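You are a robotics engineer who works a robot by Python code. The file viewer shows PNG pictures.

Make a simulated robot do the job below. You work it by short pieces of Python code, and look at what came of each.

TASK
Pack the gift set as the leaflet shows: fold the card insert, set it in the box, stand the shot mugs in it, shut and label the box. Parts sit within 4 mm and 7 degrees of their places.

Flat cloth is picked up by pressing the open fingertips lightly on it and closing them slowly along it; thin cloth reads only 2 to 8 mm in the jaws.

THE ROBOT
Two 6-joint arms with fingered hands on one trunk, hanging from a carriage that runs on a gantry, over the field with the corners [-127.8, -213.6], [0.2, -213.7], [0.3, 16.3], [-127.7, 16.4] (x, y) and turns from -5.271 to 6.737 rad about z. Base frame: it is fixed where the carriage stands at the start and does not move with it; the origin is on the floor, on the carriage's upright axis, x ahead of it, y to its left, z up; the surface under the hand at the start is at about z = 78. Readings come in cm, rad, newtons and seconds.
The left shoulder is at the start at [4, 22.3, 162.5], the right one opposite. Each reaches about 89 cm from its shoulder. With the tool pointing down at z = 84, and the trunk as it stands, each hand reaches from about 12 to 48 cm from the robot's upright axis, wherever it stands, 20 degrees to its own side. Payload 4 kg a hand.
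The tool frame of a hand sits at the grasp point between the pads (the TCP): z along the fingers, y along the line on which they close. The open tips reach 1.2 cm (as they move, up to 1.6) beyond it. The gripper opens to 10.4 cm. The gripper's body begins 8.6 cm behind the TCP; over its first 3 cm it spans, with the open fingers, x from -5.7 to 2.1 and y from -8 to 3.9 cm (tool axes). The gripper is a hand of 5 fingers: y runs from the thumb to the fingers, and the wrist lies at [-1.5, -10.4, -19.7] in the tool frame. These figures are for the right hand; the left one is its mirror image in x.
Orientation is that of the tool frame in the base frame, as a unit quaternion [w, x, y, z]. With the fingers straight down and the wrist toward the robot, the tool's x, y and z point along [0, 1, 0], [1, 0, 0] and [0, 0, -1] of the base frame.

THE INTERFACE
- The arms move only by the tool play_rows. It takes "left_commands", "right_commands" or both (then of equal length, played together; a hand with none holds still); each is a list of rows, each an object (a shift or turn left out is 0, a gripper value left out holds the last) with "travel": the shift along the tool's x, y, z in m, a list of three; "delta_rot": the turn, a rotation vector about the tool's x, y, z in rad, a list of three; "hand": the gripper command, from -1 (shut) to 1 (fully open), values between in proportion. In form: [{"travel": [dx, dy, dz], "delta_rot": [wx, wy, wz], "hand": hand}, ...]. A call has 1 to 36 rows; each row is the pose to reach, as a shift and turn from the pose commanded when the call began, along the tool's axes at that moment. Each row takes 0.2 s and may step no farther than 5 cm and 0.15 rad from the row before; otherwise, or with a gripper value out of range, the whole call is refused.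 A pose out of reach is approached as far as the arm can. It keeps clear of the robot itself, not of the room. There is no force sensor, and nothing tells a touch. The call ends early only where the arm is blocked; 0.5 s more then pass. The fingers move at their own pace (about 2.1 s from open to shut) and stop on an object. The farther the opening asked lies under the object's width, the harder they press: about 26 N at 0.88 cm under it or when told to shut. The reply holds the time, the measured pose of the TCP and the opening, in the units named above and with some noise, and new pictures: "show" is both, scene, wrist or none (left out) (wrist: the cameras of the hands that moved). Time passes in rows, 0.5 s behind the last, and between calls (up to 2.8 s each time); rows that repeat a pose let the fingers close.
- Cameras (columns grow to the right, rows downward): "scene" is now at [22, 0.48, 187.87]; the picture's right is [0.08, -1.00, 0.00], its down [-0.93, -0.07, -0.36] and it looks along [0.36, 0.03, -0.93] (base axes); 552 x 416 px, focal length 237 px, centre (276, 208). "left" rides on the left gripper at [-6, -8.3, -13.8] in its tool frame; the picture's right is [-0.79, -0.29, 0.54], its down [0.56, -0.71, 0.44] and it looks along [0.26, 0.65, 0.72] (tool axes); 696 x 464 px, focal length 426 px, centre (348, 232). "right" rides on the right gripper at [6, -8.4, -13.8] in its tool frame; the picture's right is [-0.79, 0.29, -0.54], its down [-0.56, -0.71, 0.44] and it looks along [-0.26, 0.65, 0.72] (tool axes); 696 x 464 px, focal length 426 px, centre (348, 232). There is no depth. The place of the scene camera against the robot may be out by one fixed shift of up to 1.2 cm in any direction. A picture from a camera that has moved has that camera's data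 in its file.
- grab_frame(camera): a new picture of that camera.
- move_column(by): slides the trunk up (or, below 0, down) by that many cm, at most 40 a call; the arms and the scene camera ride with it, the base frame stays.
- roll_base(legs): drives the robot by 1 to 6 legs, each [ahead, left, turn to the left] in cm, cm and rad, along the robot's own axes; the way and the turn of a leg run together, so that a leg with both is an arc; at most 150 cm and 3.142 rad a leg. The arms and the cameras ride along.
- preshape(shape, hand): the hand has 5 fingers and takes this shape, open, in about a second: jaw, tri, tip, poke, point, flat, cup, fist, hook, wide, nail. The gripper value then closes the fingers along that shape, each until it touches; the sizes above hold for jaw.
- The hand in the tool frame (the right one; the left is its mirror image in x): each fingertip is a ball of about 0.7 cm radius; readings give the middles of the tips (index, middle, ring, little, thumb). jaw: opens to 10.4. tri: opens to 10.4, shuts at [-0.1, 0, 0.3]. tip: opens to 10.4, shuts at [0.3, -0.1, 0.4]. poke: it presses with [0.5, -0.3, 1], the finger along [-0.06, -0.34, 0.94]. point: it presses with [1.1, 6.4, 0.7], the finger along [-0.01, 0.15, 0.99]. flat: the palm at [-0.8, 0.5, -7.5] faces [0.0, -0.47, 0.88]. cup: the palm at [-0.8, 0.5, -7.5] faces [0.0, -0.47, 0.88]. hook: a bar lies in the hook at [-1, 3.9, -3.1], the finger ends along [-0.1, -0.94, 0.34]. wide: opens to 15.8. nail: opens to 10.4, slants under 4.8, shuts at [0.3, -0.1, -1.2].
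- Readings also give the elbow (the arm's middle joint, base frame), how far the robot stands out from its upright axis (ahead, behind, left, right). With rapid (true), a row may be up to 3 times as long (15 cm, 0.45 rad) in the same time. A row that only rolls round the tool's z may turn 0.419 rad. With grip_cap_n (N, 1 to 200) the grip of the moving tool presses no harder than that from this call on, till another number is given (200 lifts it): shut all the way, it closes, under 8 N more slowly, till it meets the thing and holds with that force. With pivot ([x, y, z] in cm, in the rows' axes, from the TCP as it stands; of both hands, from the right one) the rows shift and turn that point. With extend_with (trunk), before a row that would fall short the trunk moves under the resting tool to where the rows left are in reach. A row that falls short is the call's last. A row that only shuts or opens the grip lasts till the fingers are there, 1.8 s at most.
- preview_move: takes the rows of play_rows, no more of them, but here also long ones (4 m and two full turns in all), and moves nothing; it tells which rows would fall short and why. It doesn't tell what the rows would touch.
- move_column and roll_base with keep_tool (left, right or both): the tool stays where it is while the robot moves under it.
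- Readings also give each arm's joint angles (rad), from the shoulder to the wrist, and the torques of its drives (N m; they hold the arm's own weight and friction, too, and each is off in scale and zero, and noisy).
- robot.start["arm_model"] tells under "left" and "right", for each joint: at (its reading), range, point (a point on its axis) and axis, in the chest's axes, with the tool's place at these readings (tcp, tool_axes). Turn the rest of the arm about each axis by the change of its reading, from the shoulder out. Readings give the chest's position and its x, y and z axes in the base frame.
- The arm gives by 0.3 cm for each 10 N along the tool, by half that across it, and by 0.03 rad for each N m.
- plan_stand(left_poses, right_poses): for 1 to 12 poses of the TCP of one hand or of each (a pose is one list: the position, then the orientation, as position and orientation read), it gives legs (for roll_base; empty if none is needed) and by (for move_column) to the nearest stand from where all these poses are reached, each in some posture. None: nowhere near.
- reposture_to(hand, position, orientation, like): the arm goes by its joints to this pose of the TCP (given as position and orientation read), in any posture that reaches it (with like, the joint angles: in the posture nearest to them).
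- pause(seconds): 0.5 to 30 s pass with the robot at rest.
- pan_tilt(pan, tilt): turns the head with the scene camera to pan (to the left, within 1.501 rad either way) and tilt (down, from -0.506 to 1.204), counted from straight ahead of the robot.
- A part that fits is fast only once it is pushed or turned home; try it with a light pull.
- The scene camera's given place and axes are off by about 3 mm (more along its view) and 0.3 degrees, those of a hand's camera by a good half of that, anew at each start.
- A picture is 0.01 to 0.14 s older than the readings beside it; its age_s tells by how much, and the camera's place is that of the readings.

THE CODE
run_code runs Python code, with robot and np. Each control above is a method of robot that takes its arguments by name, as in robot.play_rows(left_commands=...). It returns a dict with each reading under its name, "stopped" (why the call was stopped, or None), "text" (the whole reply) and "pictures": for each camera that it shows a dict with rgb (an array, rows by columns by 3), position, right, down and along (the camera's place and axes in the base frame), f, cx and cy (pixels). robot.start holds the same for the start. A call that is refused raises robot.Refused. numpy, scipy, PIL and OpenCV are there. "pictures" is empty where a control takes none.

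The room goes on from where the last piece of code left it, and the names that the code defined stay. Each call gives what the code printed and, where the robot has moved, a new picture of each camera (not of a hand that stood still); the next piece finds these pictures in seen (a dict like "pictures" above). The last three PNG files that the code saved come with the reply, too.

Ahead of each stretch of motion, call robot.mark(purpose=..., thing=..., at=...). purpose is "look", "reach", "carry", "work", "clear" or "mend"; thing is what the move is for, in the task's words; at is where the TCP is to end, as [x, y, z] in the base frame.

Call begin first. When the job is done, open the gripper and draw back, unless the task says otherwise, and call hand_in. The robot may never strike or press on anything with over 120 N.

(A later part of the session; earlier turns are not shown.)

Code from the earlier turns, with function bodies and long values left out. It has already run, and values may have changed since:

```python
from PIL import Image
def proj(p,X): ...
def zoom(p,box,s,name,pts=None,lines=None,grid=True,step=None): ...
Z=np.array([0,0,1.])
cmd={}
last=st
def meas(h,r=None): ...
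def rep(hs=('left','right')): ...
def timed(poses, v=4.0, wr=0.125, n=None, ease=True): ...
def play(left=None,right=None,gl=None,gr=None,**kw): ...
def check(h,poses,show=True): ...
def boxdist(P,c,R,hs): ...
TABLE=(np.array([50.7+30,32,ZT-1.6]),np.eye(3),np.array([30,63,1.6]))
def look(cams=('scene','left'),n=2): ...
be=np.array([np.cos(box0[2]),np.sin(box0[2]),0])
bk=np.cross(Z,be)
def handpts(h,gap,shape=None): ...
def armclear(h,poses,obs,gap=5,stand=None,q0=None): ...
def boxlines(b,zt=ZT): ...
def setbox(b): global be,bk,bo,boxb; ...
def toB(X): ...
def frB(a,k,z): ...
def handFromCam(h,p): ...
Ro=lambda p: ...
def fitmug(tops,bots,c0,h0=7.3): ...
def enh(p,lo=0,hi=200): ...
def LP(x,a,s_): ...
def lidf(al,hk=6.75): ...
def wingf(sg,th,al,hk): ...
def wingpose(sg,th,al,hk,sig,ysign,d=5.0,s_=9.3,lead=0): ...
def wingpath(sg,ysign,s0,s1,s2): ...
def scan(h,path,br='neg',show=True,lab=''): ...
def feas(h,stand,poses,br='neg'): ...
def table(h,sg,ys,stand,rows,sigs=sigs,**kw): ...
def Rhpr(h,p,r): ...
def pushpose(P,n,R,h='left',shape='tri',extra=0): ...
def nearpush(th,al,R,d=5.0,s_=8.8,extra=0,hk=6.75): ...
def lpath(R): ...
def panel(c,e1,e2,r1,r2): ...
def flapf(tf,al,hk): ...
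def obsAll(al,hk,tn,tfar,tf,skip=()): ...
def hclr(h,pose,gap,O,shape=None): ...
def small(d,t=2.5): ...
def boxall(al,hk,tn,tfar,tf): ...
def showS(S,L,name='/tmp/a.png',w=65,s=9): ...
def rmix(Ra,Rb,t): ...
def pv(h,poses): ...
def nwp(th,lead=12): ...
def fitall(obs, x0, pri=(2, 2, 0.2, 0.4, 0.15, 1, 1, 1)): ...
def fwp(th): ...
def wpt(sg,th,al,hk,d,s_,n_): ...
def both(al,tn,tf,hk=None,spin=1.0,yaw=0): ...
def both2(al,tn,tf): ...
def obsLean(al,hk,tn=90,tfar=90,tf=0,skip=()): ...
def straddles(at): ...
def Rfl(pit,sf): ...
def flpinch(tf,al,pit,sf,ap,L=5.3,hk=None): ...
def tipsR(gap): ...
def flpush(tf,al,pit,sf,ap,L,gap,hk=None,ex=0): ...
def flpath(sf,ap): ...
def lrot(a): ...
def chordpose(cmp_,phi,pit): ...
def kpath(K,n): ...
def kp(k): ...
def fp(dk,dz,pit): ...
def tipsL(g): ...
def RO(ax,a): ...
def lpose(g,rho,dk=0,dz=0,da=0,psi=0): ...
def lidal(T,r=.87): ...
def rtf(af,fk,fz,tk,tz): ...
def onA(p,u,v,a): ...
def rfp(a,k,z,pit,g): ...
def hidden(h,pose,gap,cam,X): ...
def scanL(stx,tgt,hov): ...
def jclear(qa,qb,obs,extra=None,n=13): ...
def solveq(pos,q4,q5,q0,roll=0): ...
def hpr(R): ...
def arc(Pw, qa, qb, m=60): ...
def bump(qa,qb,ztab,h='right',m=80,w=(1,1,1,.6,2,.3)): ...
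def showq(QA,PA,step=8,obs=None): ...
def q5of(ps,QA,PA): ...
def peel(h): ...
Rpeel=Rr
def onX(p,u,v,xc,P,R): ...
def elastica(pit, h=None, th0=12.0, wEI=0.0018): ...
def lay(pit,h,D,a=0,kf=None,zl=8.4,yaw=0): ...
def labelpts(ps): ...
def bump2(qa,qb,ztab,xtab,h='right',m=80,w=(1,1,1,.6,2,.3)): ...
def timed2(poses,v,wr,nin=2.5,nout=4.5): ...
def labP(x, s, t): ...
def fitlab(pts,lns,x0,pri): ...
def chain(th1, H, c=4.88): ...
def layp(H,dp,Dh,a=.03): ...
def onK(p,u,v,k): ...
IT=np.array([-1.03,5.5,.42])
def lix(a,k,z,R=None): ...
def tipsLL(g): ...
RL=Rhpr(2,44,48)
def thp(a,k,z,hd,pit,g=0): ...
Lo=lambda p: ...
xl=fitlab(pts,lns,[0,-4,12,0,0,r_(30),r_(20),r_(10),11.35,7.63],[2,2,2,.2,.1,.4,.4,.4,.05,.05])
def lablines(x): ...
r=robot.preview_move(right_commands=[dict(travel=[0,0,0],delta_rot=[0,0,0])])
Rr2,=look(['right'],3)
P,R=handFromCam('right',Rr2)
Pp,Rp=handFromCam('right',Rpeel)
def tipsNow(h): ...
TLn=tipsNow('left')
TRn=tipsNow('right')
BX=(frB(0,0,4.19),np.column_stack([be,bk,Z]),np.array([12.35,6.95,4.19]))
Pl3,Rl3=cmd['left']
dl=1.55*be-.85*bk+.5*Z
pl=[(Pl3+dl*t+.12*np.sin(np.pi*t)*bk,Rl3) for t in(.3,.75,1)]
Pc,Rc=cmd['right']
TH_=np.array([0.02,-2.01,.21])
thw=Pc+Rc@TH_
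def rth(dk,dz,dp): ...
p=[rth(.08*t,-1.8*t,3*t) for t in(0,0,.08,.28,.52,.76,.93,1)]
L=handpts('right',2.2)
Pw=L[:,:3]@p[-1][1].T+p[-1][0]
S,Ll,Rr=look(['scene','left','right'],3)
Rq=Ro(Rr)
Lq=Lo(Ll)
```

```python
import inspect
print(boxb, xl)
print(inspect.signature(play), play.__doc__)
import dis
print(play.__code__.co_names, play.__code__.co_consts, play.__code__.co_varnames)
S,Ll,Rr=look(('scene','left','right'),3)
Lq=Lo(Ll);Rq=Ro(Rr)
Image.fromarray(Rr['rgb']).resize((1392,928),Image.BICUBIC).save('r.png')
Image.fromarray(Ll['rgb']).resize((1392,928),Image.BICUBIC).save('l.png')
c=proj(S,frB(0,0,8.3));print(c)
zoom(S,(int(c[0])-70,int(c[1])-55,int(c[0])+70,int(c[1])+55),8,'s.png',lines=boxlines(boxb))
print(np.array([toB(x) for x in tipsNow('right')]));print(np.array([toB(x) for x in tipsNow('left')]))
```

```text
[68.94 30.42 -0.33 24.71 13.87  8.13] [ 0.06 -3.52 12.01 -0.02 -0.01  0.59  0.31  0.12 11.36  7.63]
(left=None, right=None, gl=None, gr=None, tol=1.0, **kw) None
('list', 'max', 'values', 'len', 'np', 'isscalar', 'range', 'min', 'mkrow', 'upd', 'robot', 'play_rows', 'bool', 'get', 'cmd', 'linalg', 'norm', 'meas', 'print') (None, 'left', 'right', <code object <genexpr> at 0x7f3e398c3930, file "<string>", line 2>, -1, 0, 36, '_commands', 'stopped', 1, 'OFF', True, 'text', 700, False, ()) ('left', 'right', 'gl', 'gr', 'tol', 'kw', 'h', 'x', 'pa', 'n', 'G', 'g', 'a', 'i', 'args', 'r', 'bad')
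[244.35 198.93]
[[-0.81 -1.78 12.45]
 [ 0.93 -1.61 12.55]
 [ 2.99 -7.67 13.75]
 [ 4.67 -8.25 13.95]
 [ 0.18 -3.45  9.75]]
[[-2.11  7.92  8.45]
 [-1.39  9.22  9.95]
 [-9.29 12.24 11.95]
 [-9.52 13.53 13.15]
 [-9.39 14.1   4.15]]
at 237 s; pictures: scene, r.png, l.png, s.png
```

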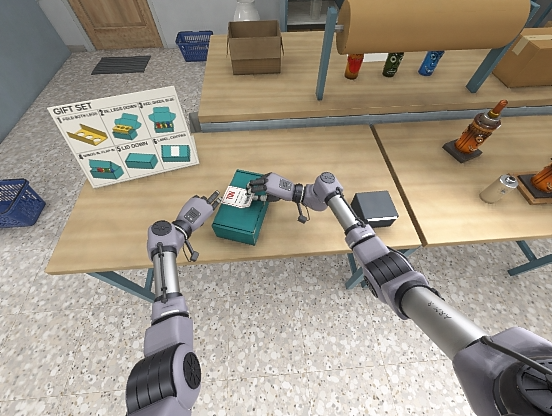

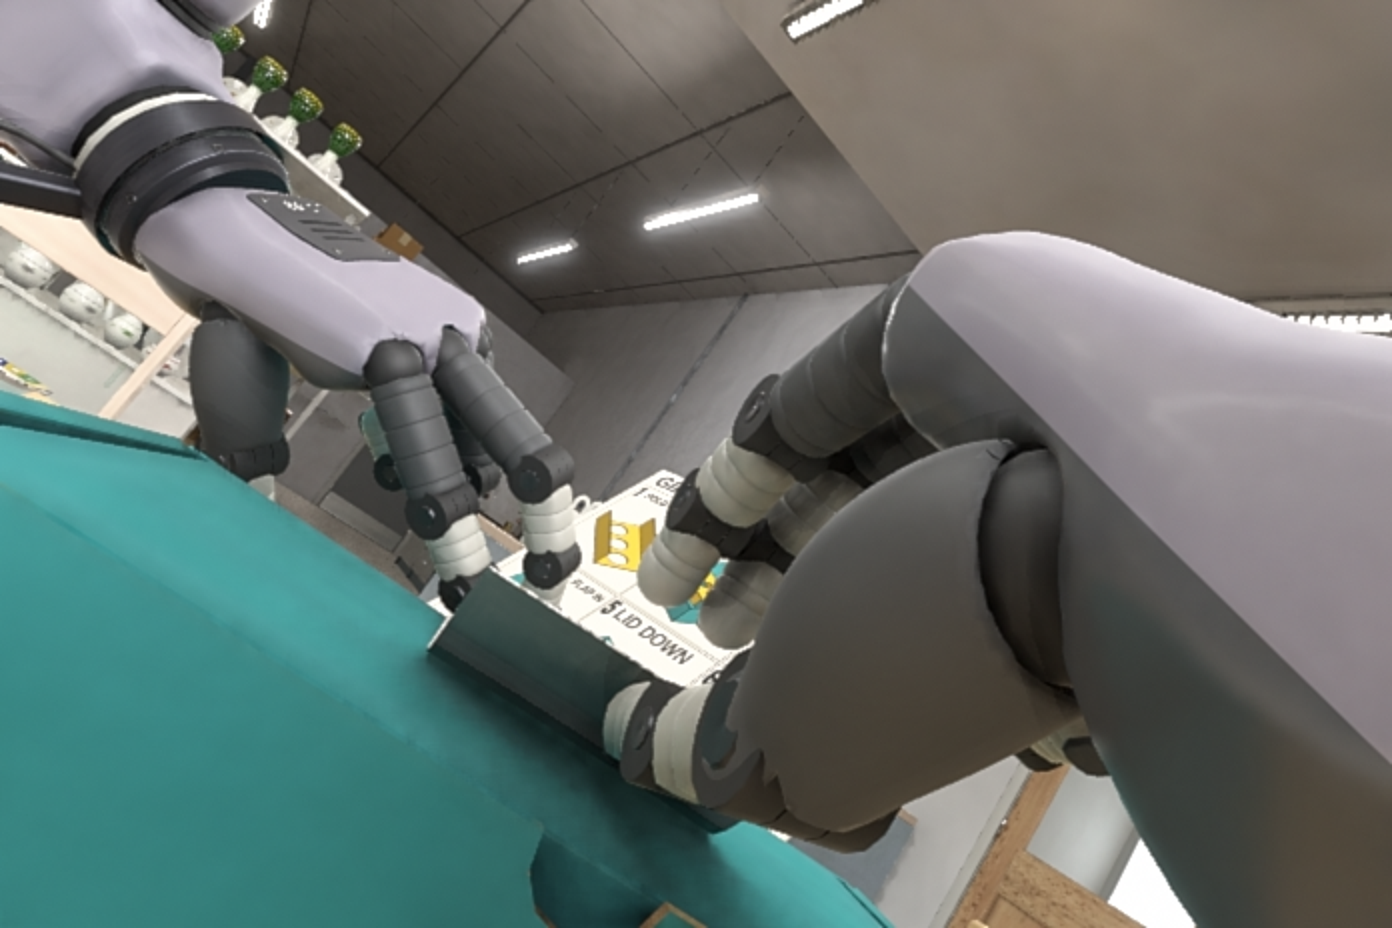

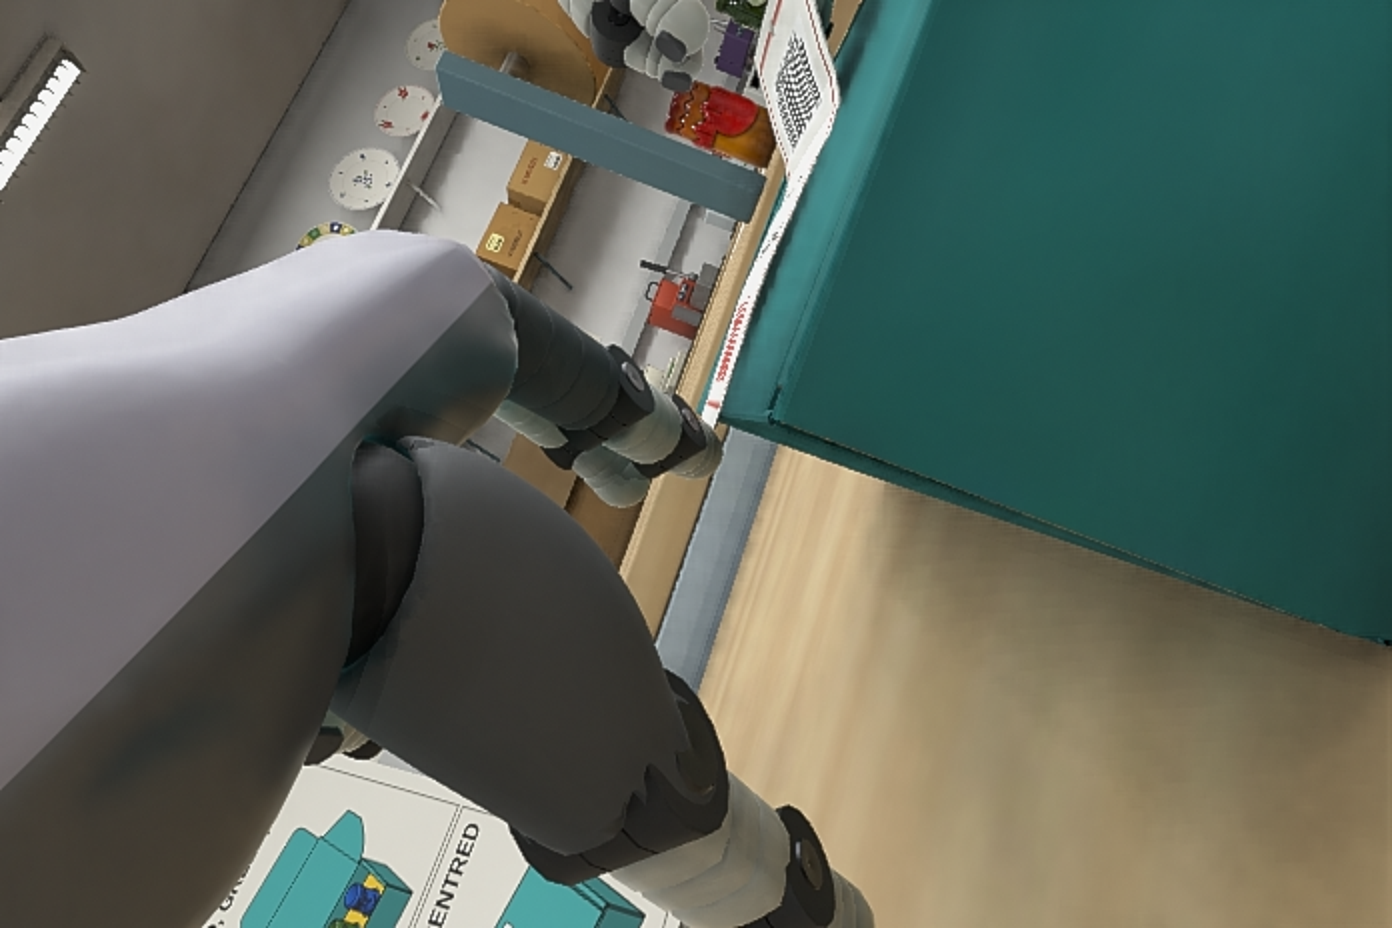

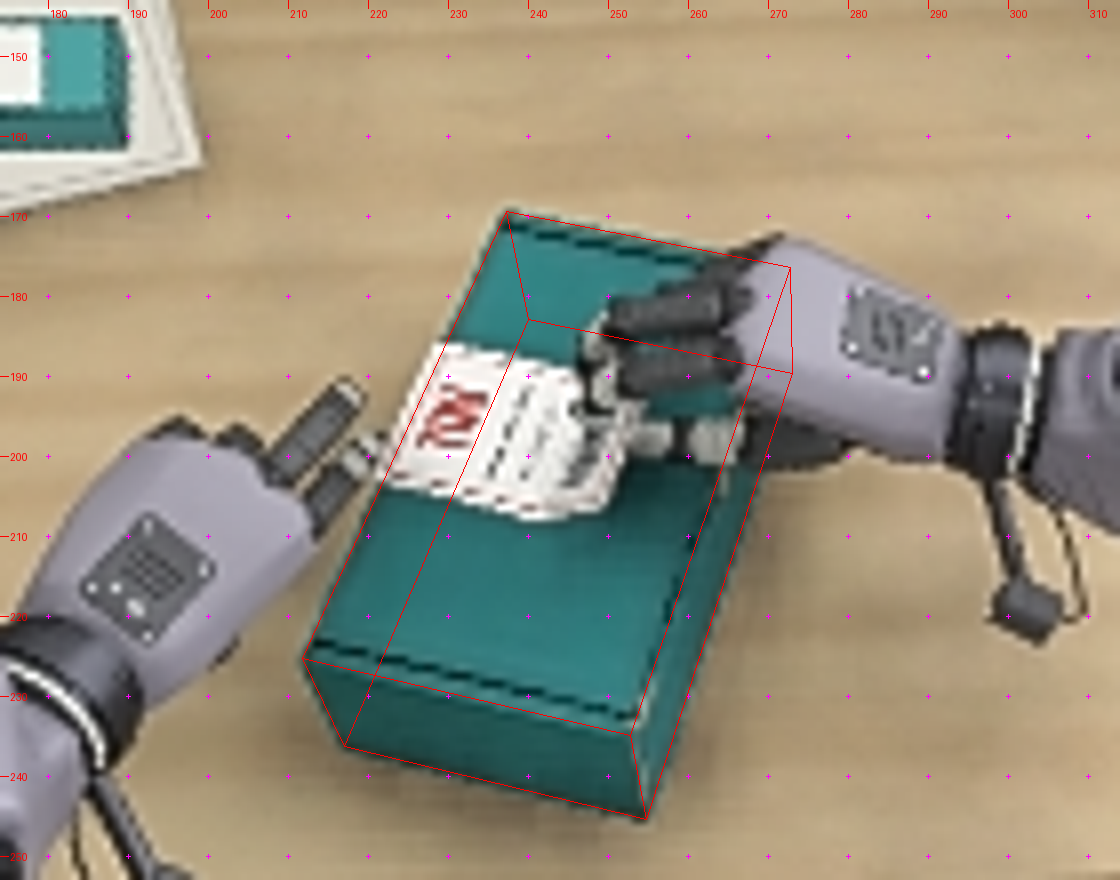

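```python
TR=tipsNow('right');TL=tipsNow('left')
zoom(Rq,(200,250,420,440),5,'r.png',pts=list(TR))
zoom(Lq,(330,0,450,260),4,'l.png',pts=list(TL))
zoom(S,(210,178,270,214),18,'s.png',pts=list(TR)+list(TL))
print(toB(Rq['position']),toB(Lq['position']))
print(meas['right'],cmd['right'])
```

```text
[ -4.29 -19.51  11.11] [-22.42   7.29   9.59]
Traceback (most recent call last):
  File "code237", line 7, in <module>
    print(meas['right'],cmd['right'])
          ~~~~^^^^^^^^^
TypeError: 'function' object is not subscriptable
at 237 s; pictures: scene, r.png, l.png, s.png
```

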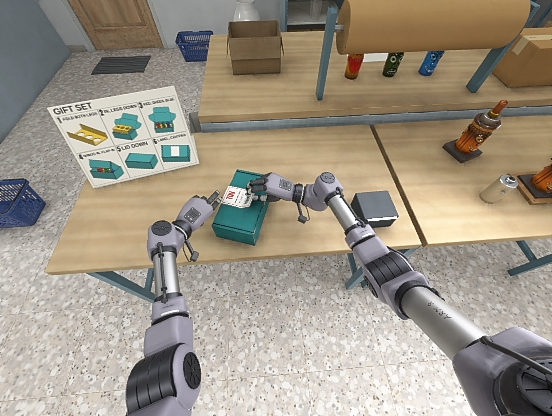

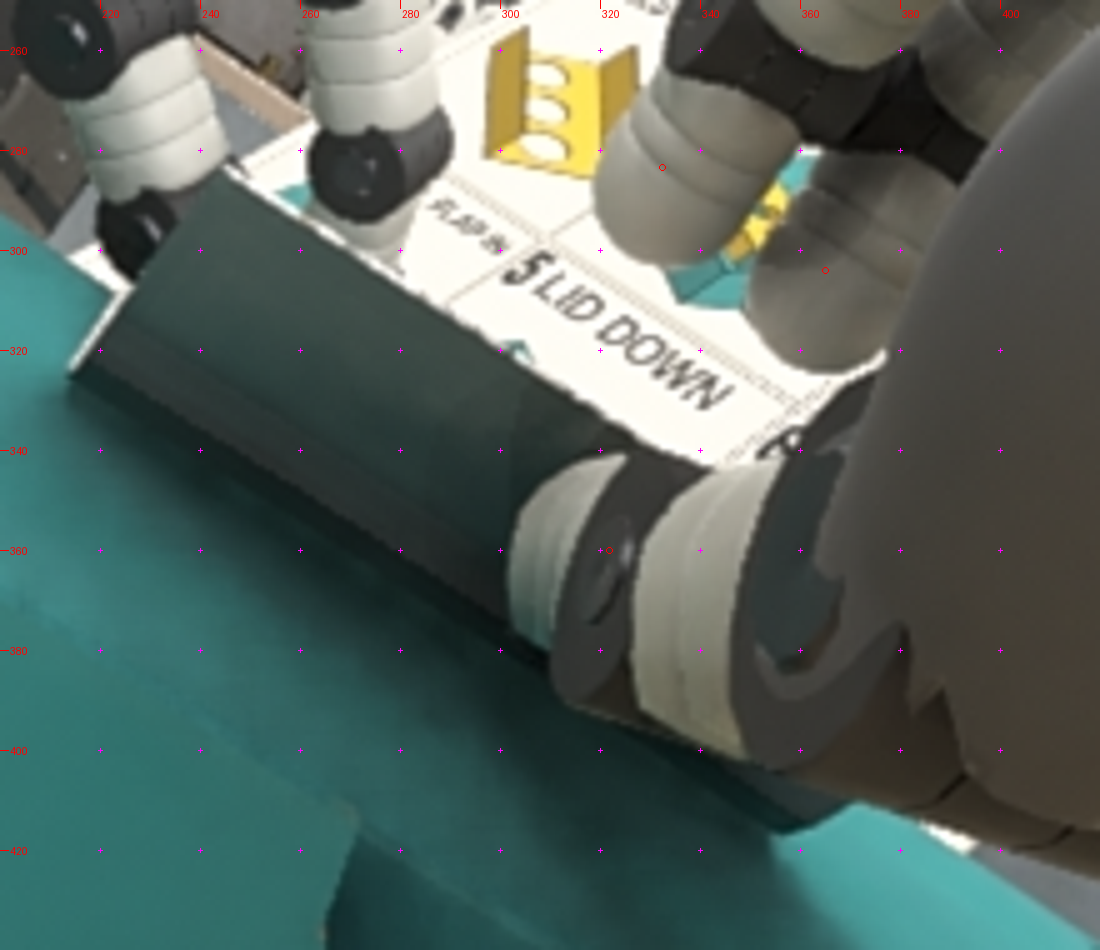

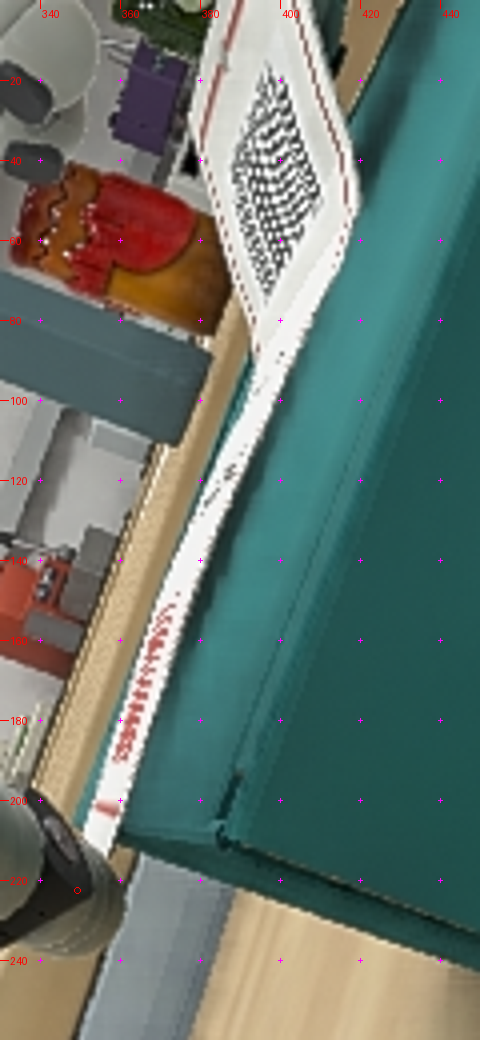

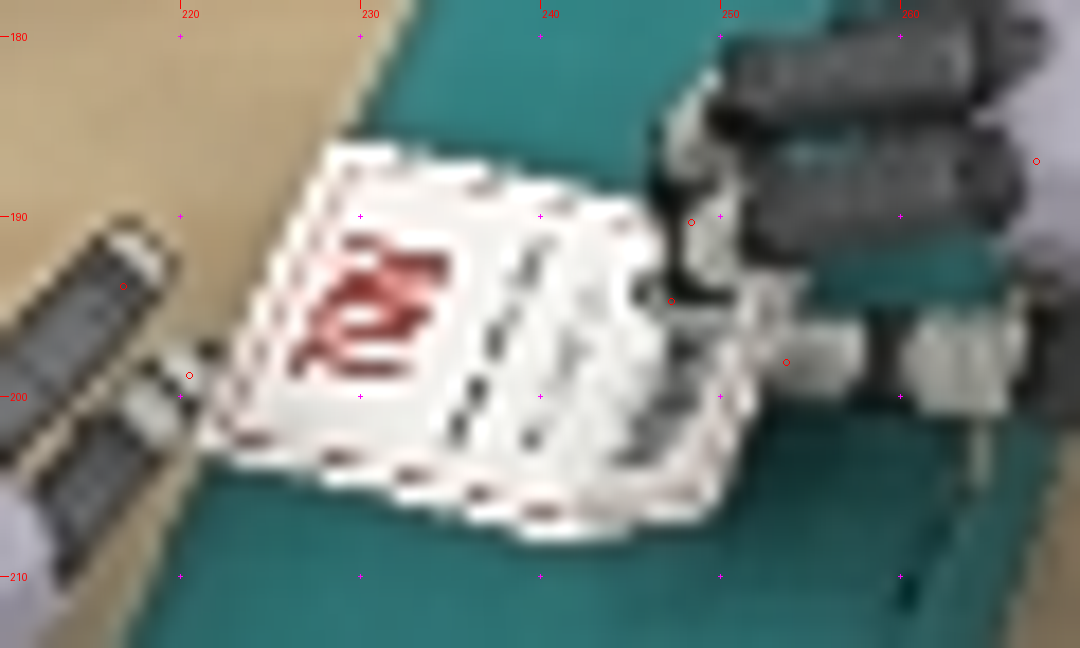

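```python
pts=[(Rq,(0,-1),(245.3,283)),(Rq,(1/3,-1),(213.5,325)),(Lq,(1/3,-1),(420,50)),(Lq,(1/3,1),(395,92)),(Lq,(0,1),(377,33)),
     (S,(1,-1),(220.8,202.6)),(S,(1,1),(228.5,185.7)),(S,(0,-1),(249.7,206.5))]
lns=[(Rq,(0,-1),(0,1),(300,320.5)),(Rq,(0,-1),(0,1),(326,338)),(Lq,(0,-1),(1/3,-1),(407,0)),(Lq,(2/3,-1),(1,-1),(360,205)),(Lq,(1/3,-1),(2/3,-1),(398,100)),
     (S,(1,-1),(2/3,-1),(228,204.8)),(S,(1,1),(2/3,1),(235,187))]
x0=np.array([0.1,-3.3,10.5,0,0,.5,.1,0,11.35,7.63])
xl=fitlab(pts,lns,x0,[1,1,1,.2,.1,.5,.3,.3,.03,.03])
for s_ in (0,1/3,2/3,1):print(toB(labP(xl,s_,-1)),toB(labP(xl,s_,1)))
zoom(Rq,(200,250,420,440),5,'r.png',pts=list(TR),lines=lablines(xl))
zoom(Lq,(330,0,450,260),4,'l.png',pts=list(TL),lines=lablines(xl))
zoom(S,(210,178,270,214),18,'s.png',pts=list(TR)+list(TL),lines=lablines(xl))
print(meas('right'),cmd['right'],toB(cmd['right'][0]))
```

```text
res [ 0.2  0.1  0.7 -0.6  1.1  0.3 -0.1  0.9  0.7 -1.1 -0.8  0.6 -0.1  0.2 -1.  -0.3  0.4  0.4  0.8 -0.1  0.1  0.5 -0. ]
pinched centre [ 0.02 -3.22 10.52] yaw,roll,th [-0.61 -0.38 36.81 -4.83  2.97] L,W [11.34  7.63] sd [0.05 0.07 0.04] [0.03 0.03]
far centre [0.14 7.35 8.38] corners [-3.67  7.39  8.35] [3.96 7.31 8.4 ]
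[-3.8  -3.18 10.49] [ 3.83 -3.26 10.54]
[-3.75 -0.15  8.23] [ 3.88 -0.23  8.28]
[-3.71  3.62  8.55] [3.92 3.54 8.6 ]
[-3.67  7.39  8.35] [3.96 7.31 8.4 ]
(array([68.12, 27.69, 89.28]), array([[-0.97,  0.09,  0.22],
       [ 0.23,  0.51,  0.83],
       [-0.04,  0.85, -0.52]])) (array([68.09, 27.82, 89.32]), array([[-0.97,  0.1 ,  0.22],
       [ 0.24,  0.51,  0.83],
       [-0.03,  0.85, -0.52]])) [ 0.03 -2.73 11.27]
at 237 s; pictures: r.png, l.png, s.png
```

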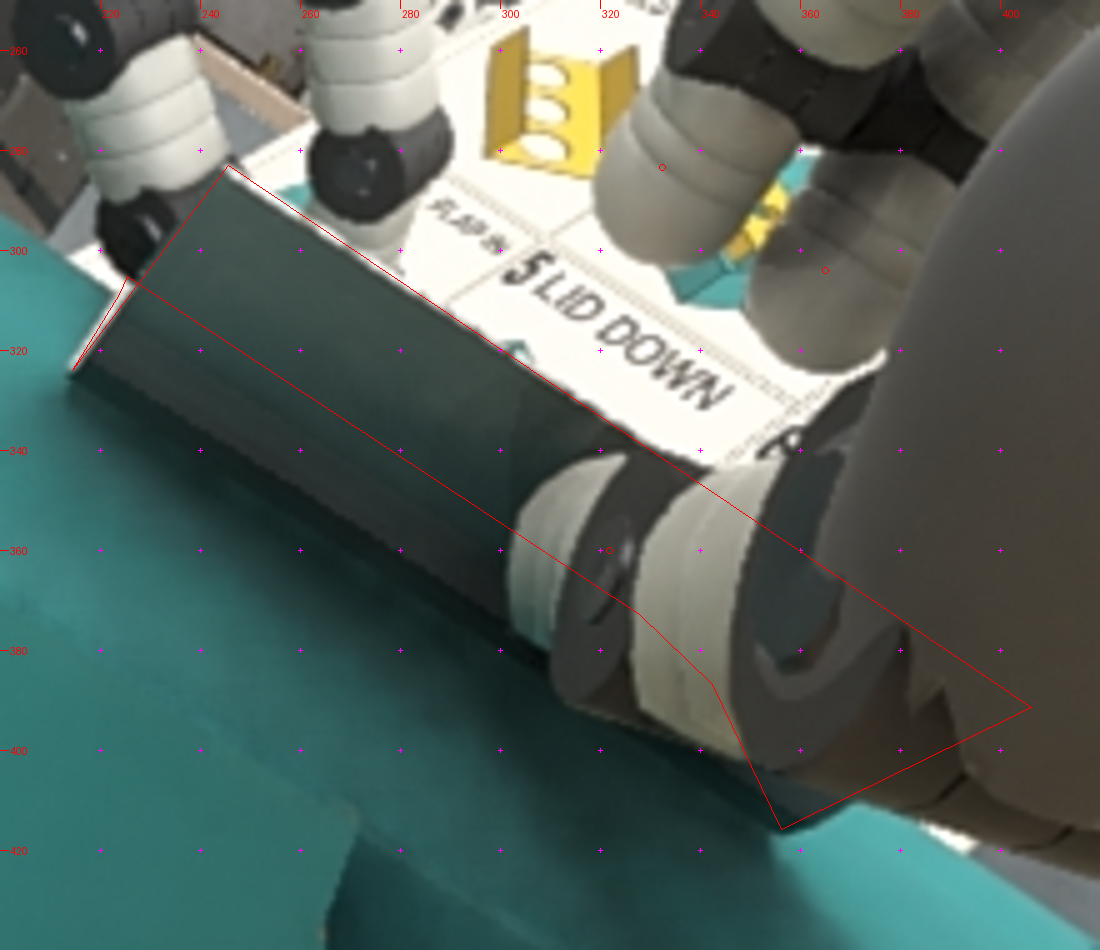

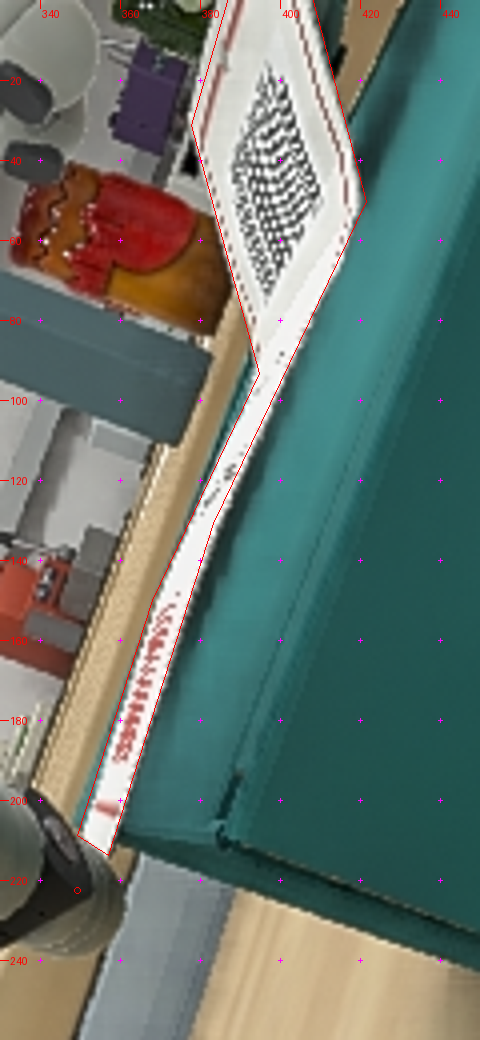

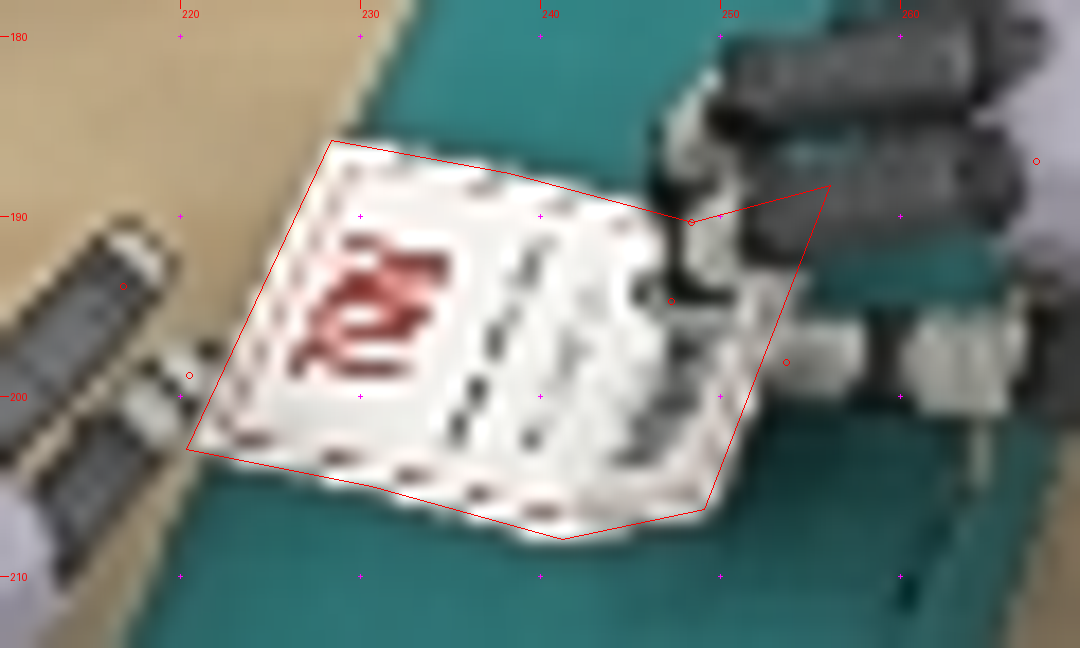

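```python
p,R=cmd['right'];p1=p+0.36*bk-0.2*Z
robot.mark(purpose='mend',thing='label',at=list(map(float,p1)))
play(right=[((p+p1)/2,R),(p1,R)])
S,Ll,Rr=look(('scene','left','right'),3);Lq=Lo(Ll);Rq=Ro(Rr)
TR=tipsNow('right');TL=tipsNow('left');print(np.array([toB(x) for x in TR]))
zoom(Rq,(200,250,420,440),5,'r.png',pts=list(TR),lines=lablines(xl))
zoom(Lq,(330,0,450,260),4,'l.png',pts=list(TL),lines=lablines(xl))
zoom(S,(210,178,270,214),18,'s.png',pts=list(TR)+list(TL),lines=lablines(xl))
```

```text
[[-0.81 -1.46 12.25]
 [ 0.93 -1.29 12.35]
 [ 3.09 -7.32 13.55]
 [ 4.67 -7.94 13.75]
 [ 0.18 -3.13  9.85]]
at 238 s; pictures: scene, right, r.png, l.png, s.png
```

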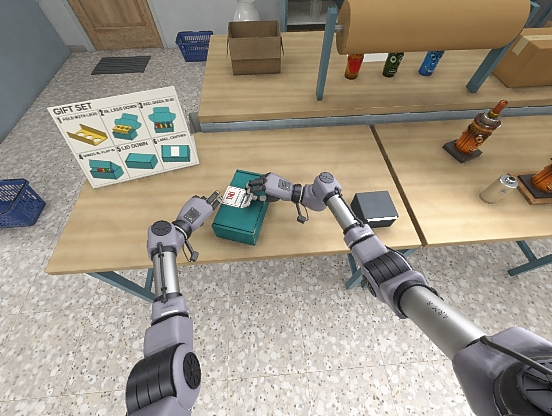

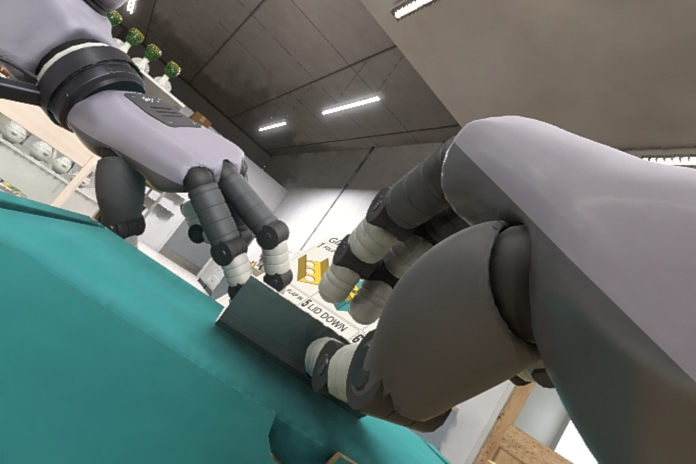

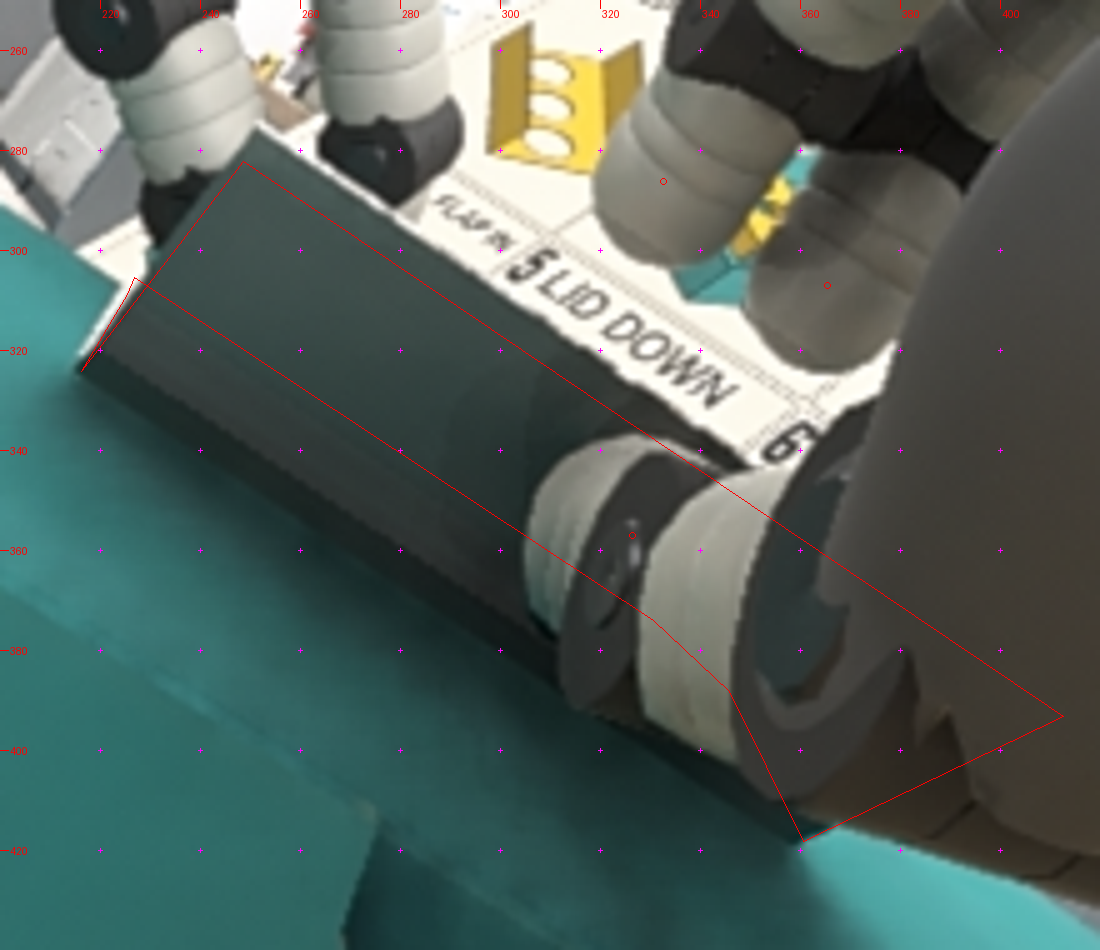

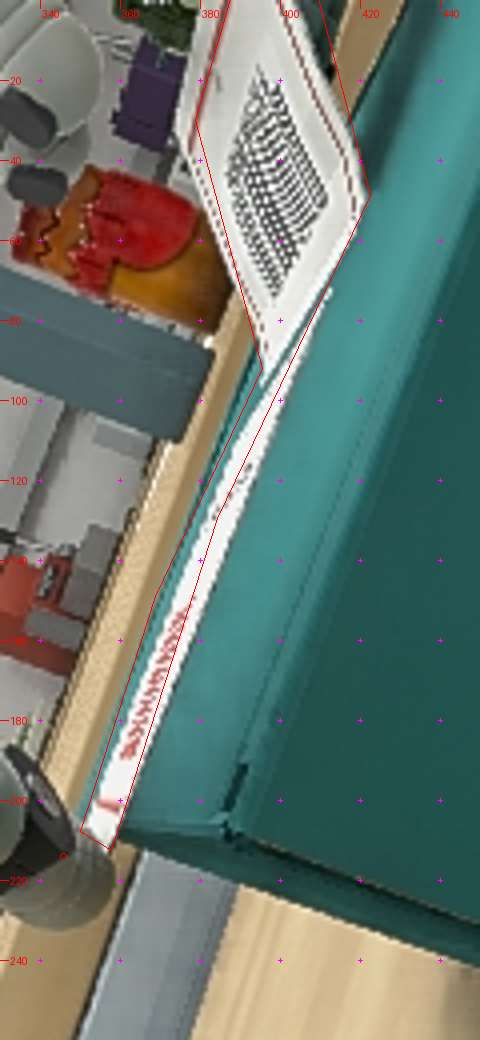

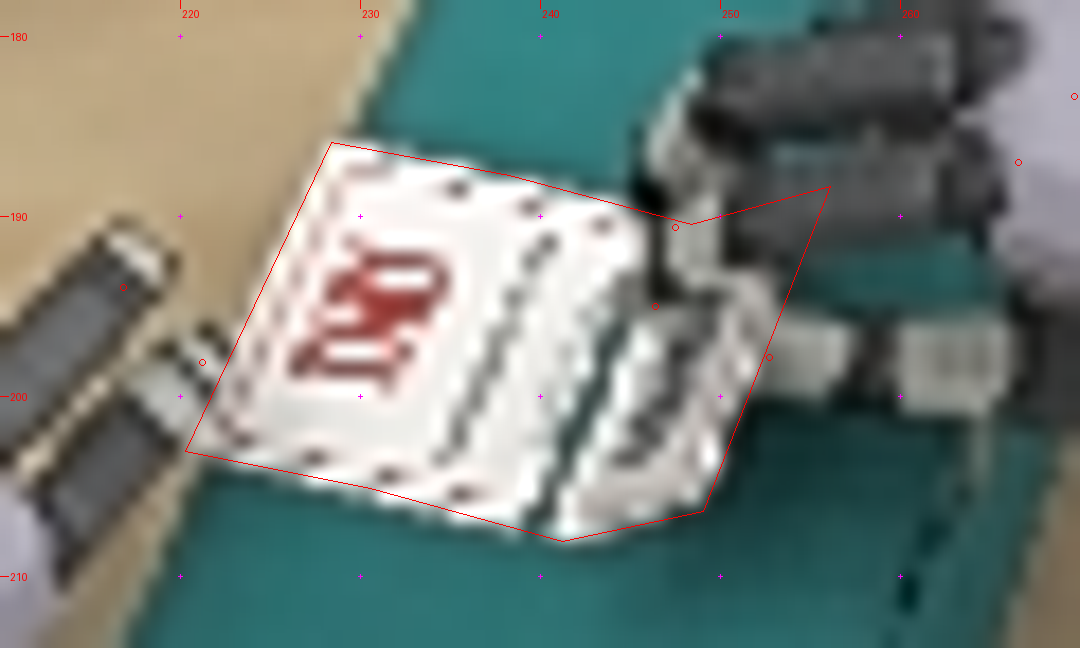

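```python
pts=[(Rq,(0,-1),(251,275.5)),(Rq,(1/3,-1),(215,324)),(Lq,(1/3,-1),(422,52)),(Lq,(1/3,1),(395.5,95)),(Lq,(0,1),(373,31)),
     (S,(1,-1),(220.8,202.8)),(S,(1,1),(228.5,185.8)),(S,(0,-1),(249.5,206.0))]
lns=[(Rq,(0,-1),(0,1),(300,308.5)),(Rq,(0,-1),(0,1),(340,336)),(Lq,(0,-1),(1/3,-1),(402,0)),(Lq,(2/3,-1),(1,-1),(361.5,205)),(Lq,(1/3,-1),(2/3,-1),(403,100)),
     (S,(1,-1),(2/3,-1),(228,204.8)),(S,(1,1),(2/3,1),(235,187.3))]
x0=np.array([0.1,-3.3,10.5,0,0,.7,0,0,11.35,7.63])
xl=fitlab(pts,lns,x0,[1,1,1,.2,.1,.5,.3,.3,.03,.03])
for s_ in (0,1/3,2/3,1):print(toB(labP(xl,s_,-1)),toB(labP(xl,s_,1)))
print(np.array([toB(x) for x in TL]))
d=toB(TR[4])[1:]-xl[1:3];u=np.array([np.cos(xl[5]),-np.sin(xl[5])]);print('overlap',d@u,'normal',d@np.array([-u[1],u[0]]))
```

```text
res [ 0.1  0.   0.6 -0.1  0.   0.   0.  -1.5  0.3  0.7 -1.4  0.1 -0.3 -0.1 -2.6 -0.1 -0.   0.2  1.   0.1 -0.  -0.  -0. ]
pinched centre [-0.05 -2.92 10.77] yaw,roll,th [-1.34 -0.51 41.82 -0.99 -0.65] L,W [11.35  7.63] sd [0.05 0.06 0.03] [0.03 0.03]
far centre [0.21 7.46 8.35] corners [-3.6   7.55  8.32] [4.03 7.37 8.39]
[-3.86 -2.83 10.73] [ 3.77 -3.01 10.8 ]
[-3.77 -0.01  8.21] [ 3.85 -0.19  8.28]
[-3.69  3.77  8.28] [3.94 3.59 8.34]
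[-3.6   7.55  8.32] [4.03 7.37 8.39]
[[-1.92  7.67  8.75]
 [-1.39  9.22  9.95]
 [-9.29 12.24 11.95]
 [-9.52 13.53 13.15]
 [-9.39 14.1   4.15]]
overlap 0.45427560533446554 normal -0.8249838827232255
at 238 s; pictures: none, as the robot has not moved
```

```python
p,R=cmd['right'];p1=p-0.3*bk-0.22*Z
robot.mark(purpose='mend',thing='label',at=list(map(float,p1)))
r=play(right=[(p1,R)]*4,gr=-1)
print(last['text'][:900] if 'text' in last else last.keys())
S,Ll,Rr=look(('scene','left','right'),3);Lq=Lo(Ll);Rq=Ro(Rr)
TR=tipsNow('right');TL=tipsNow('left');print(np.array([toB(x) for x in TR]),toB(TL[0]))
zoom(Rq,(200,250,420,440),5,'r.png',pts=list(TR),lines=lablines(xl))
zoom(Lq,(330,0,450,260),4,'l.png',pts=list(TL),lines=lablines(xl))
zoom(S,(210,178,270,214),18,'s.png',pts=list(TR)+list(TL),lines=lablines(xl))
```

```text
time: 239.1
left_position: [67.22, 42.96, 85.22]
left_orientation: [0.133, 0.853, 0.347, 0.366]
left_finger_gap: 9.46
left_shape: tri
left_fingertips: [[-1.11, 5.32, 0.45], [0.99, 5.59, 0.36], [2.58, -0.68, -5.51], [4.13, -1.0, -6.19], [-0.09, -5.41, 0.38]]
left_joint angles: [0.764, -0.262, 0.0, 0.73, 1.045, -0.742, -1.941]
left_joint torques: [18.72, -4.51, 0.3, 7.19, 0.32, 0.11, -0.01]
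left_elbow: [20.1, 41.55, 105.17]
right_position: [68.05, 27.79, 89.05]
right_orientation: [0.074, 0.092, 0.867, 0.485]
right_finger_gap: 0.0
right_shape: tri
right_fingertips: [[0.61, 0.42, 0.41], [-0.96, 0.34, 0.27], [-2.61, -0.69, -5.85], [-4.2, -0.98, -6.48], [0.0, -0.52, 0.2]]
right_joint angles: [0.508, 0.326, 0.0, 1.016, 1.984, -1.045, -1.695]
right_joint torques: [17.87, 7.36, -0.58, 5.85, 1.14, -0.09, 0.11]
right_elbow: [35.03, -3.39, 99.9]
right joints allow a turn about the tool's z of: [4.01
[[-0.55 -2.22 11.15]
 [ 1.03 -2.21 11.25]
 [ 3.06 -7.85 13.55]
 [ 4.74 -8.44 13.65]
 [ 0.08 -2.85 10.45]] [-1.89  7.58  8.75]
at 239 s; pictures: scene, right, r.png, l.png, s.png
```

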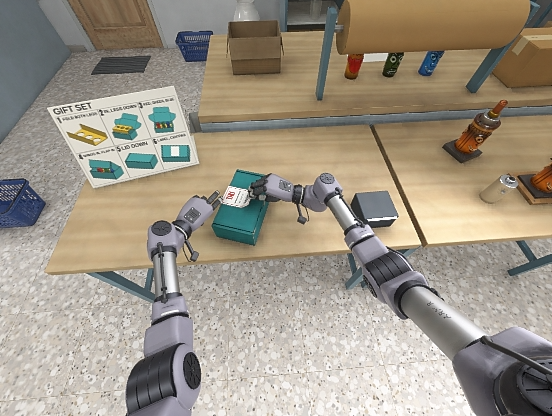

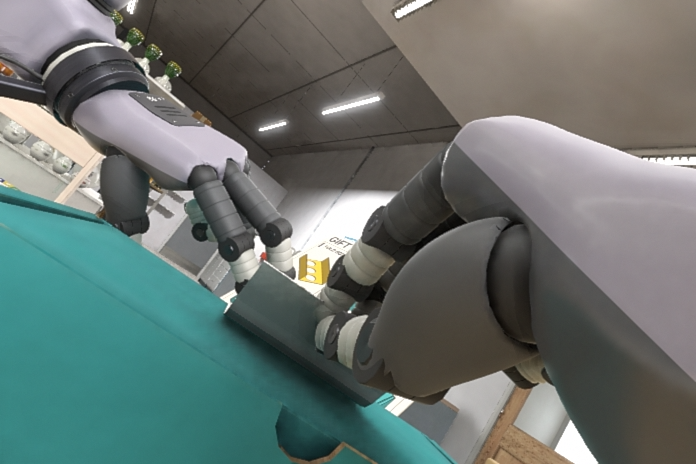

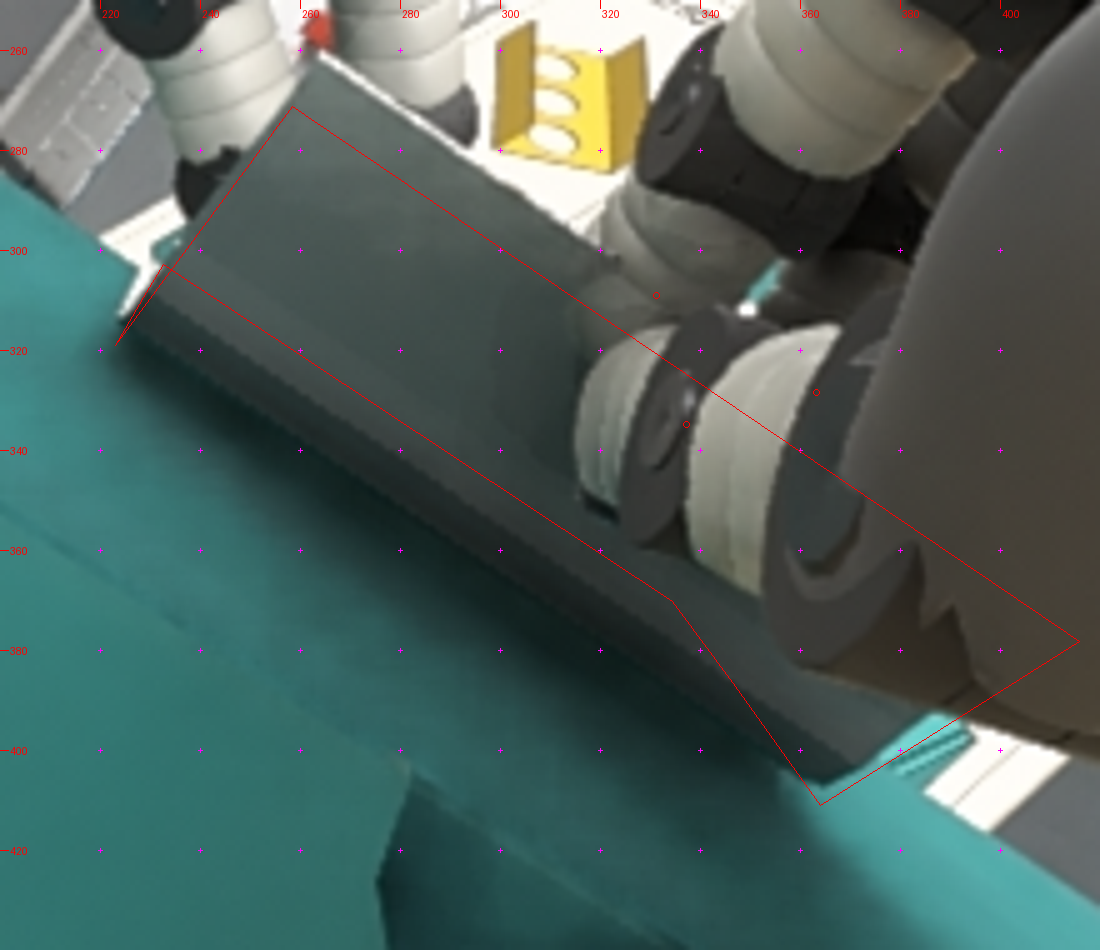

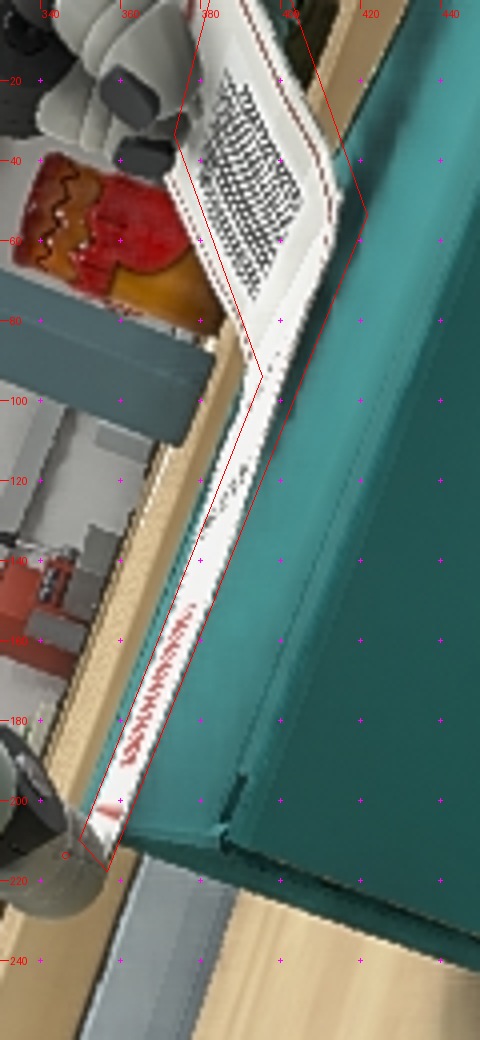

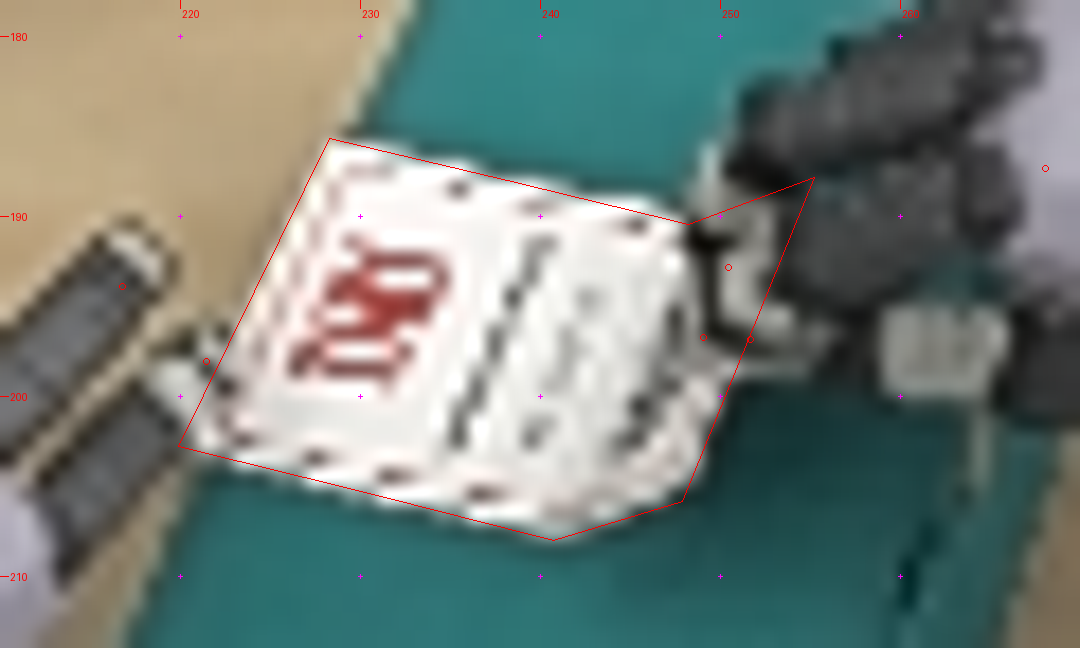

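```python
pts=[(Rq,(0,-1),(263.5,260)),(Rq,(1/3,-1),(223.5,314.5)),(Rq,(1/3,1),(364,407.5)),(Lq,(1/3,-1),(414.5,49)),
     (S,(1,-1),(220.8,202.8)),(S,(1,1),(228.5,185.8)),(S,(0,-1),(248.5,205.3))]
lns=[(Rq,(0,-1),(0,1),(300,286)),(Rq,(0,-1),(0,1),(320,299.5)),(Lq,(0,-1),(1/3,-1),(393,0)),(Lq,(0,1),(1/3,1),(371,45)),(Lq,(2/3,-1),(1,-1),(361,205)),(Lq,(2/3,-1),(1,-1),(379,160)),(Lq,(1/3,-1),(2/3,-1),(399,100)),
     (S,(1,-1),(2/3,-1),(228,204.8)),(S,(1,1),(2/3,1),(235,187.3))]
x0=np.array([0.1,-3.,11,0,0,.75,0.1,0,11.35,7.63])
xl=fitlab(pts,lns,x0,[1,1,1,.2,.1,.5,.3,.3,.03,.03])
for s_ in (0,1/3,2/3,1):print(toB(labP(xl,s_,-1)),toB(labP(xl,s_,1)))
d=toB(TR[4])[1:]-xl[1:3];u=np.array([np.cos(xl[5]),-np.sin(xl[5])]);print('overlap',d@u,'normal',d@np.array([-u[1],u[0]]))
zoom(Rq,(200,250,420,440),5,'r.png',pts=list(TR),lines=lablines(xl))
zoom(Lq,(330,0,450,260),4,'l.png',pts=list(TL),lines=lablines(xl)+boxlines(boxb))
print(cmd['left'],toB(cmd['left'][0]+cmd['left'][1]@IT))
```

```text
res [ 0.4 -0.   0.7 -0.9  0.5 -0.1  1.9  0.7 -1.4  0.2 -0.1  0.3 -2.2 -0.2  0.4  0.1  1.1  0.7  0.1 -0.5  0.5 -0.2 -0.3]
pinched centre [-0.12 -2.75 11.19] yaw,roll,th [-1.53  0.18 46.55  1.5   0.13] L,W [11.35  7.63] sd [0.05 0.08 0.04] [0.03 0.03]
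far centre [0.14 7.41 8.34] corners [-3.67  7.51  8.35] [3.95 7.31 8.33]
[-3.93 -2.65 11.21] [ 3.69 -2.85 11.18]
[-3.87 -0.05  8.46] [ 3.75 -0.25  8.44]
[-3.77  3.73  8.36] [3.85 3.53 8.34]
[-3.67  7.51  8.35] [3.95 7.31 8.33]
overlap 0.47548146919268325 normal -0.5805325853296118
(array([67.32, 42.83, 85.1 ]), array([[ 0.49,  0.49,  0.72],
       [ 0.69, -0.73,  0.03],
       [ 0.53,  0.48, -0.69]])) [-1.67  7.58  8.85]
at 239 s; pictures: r.png, l.png
```

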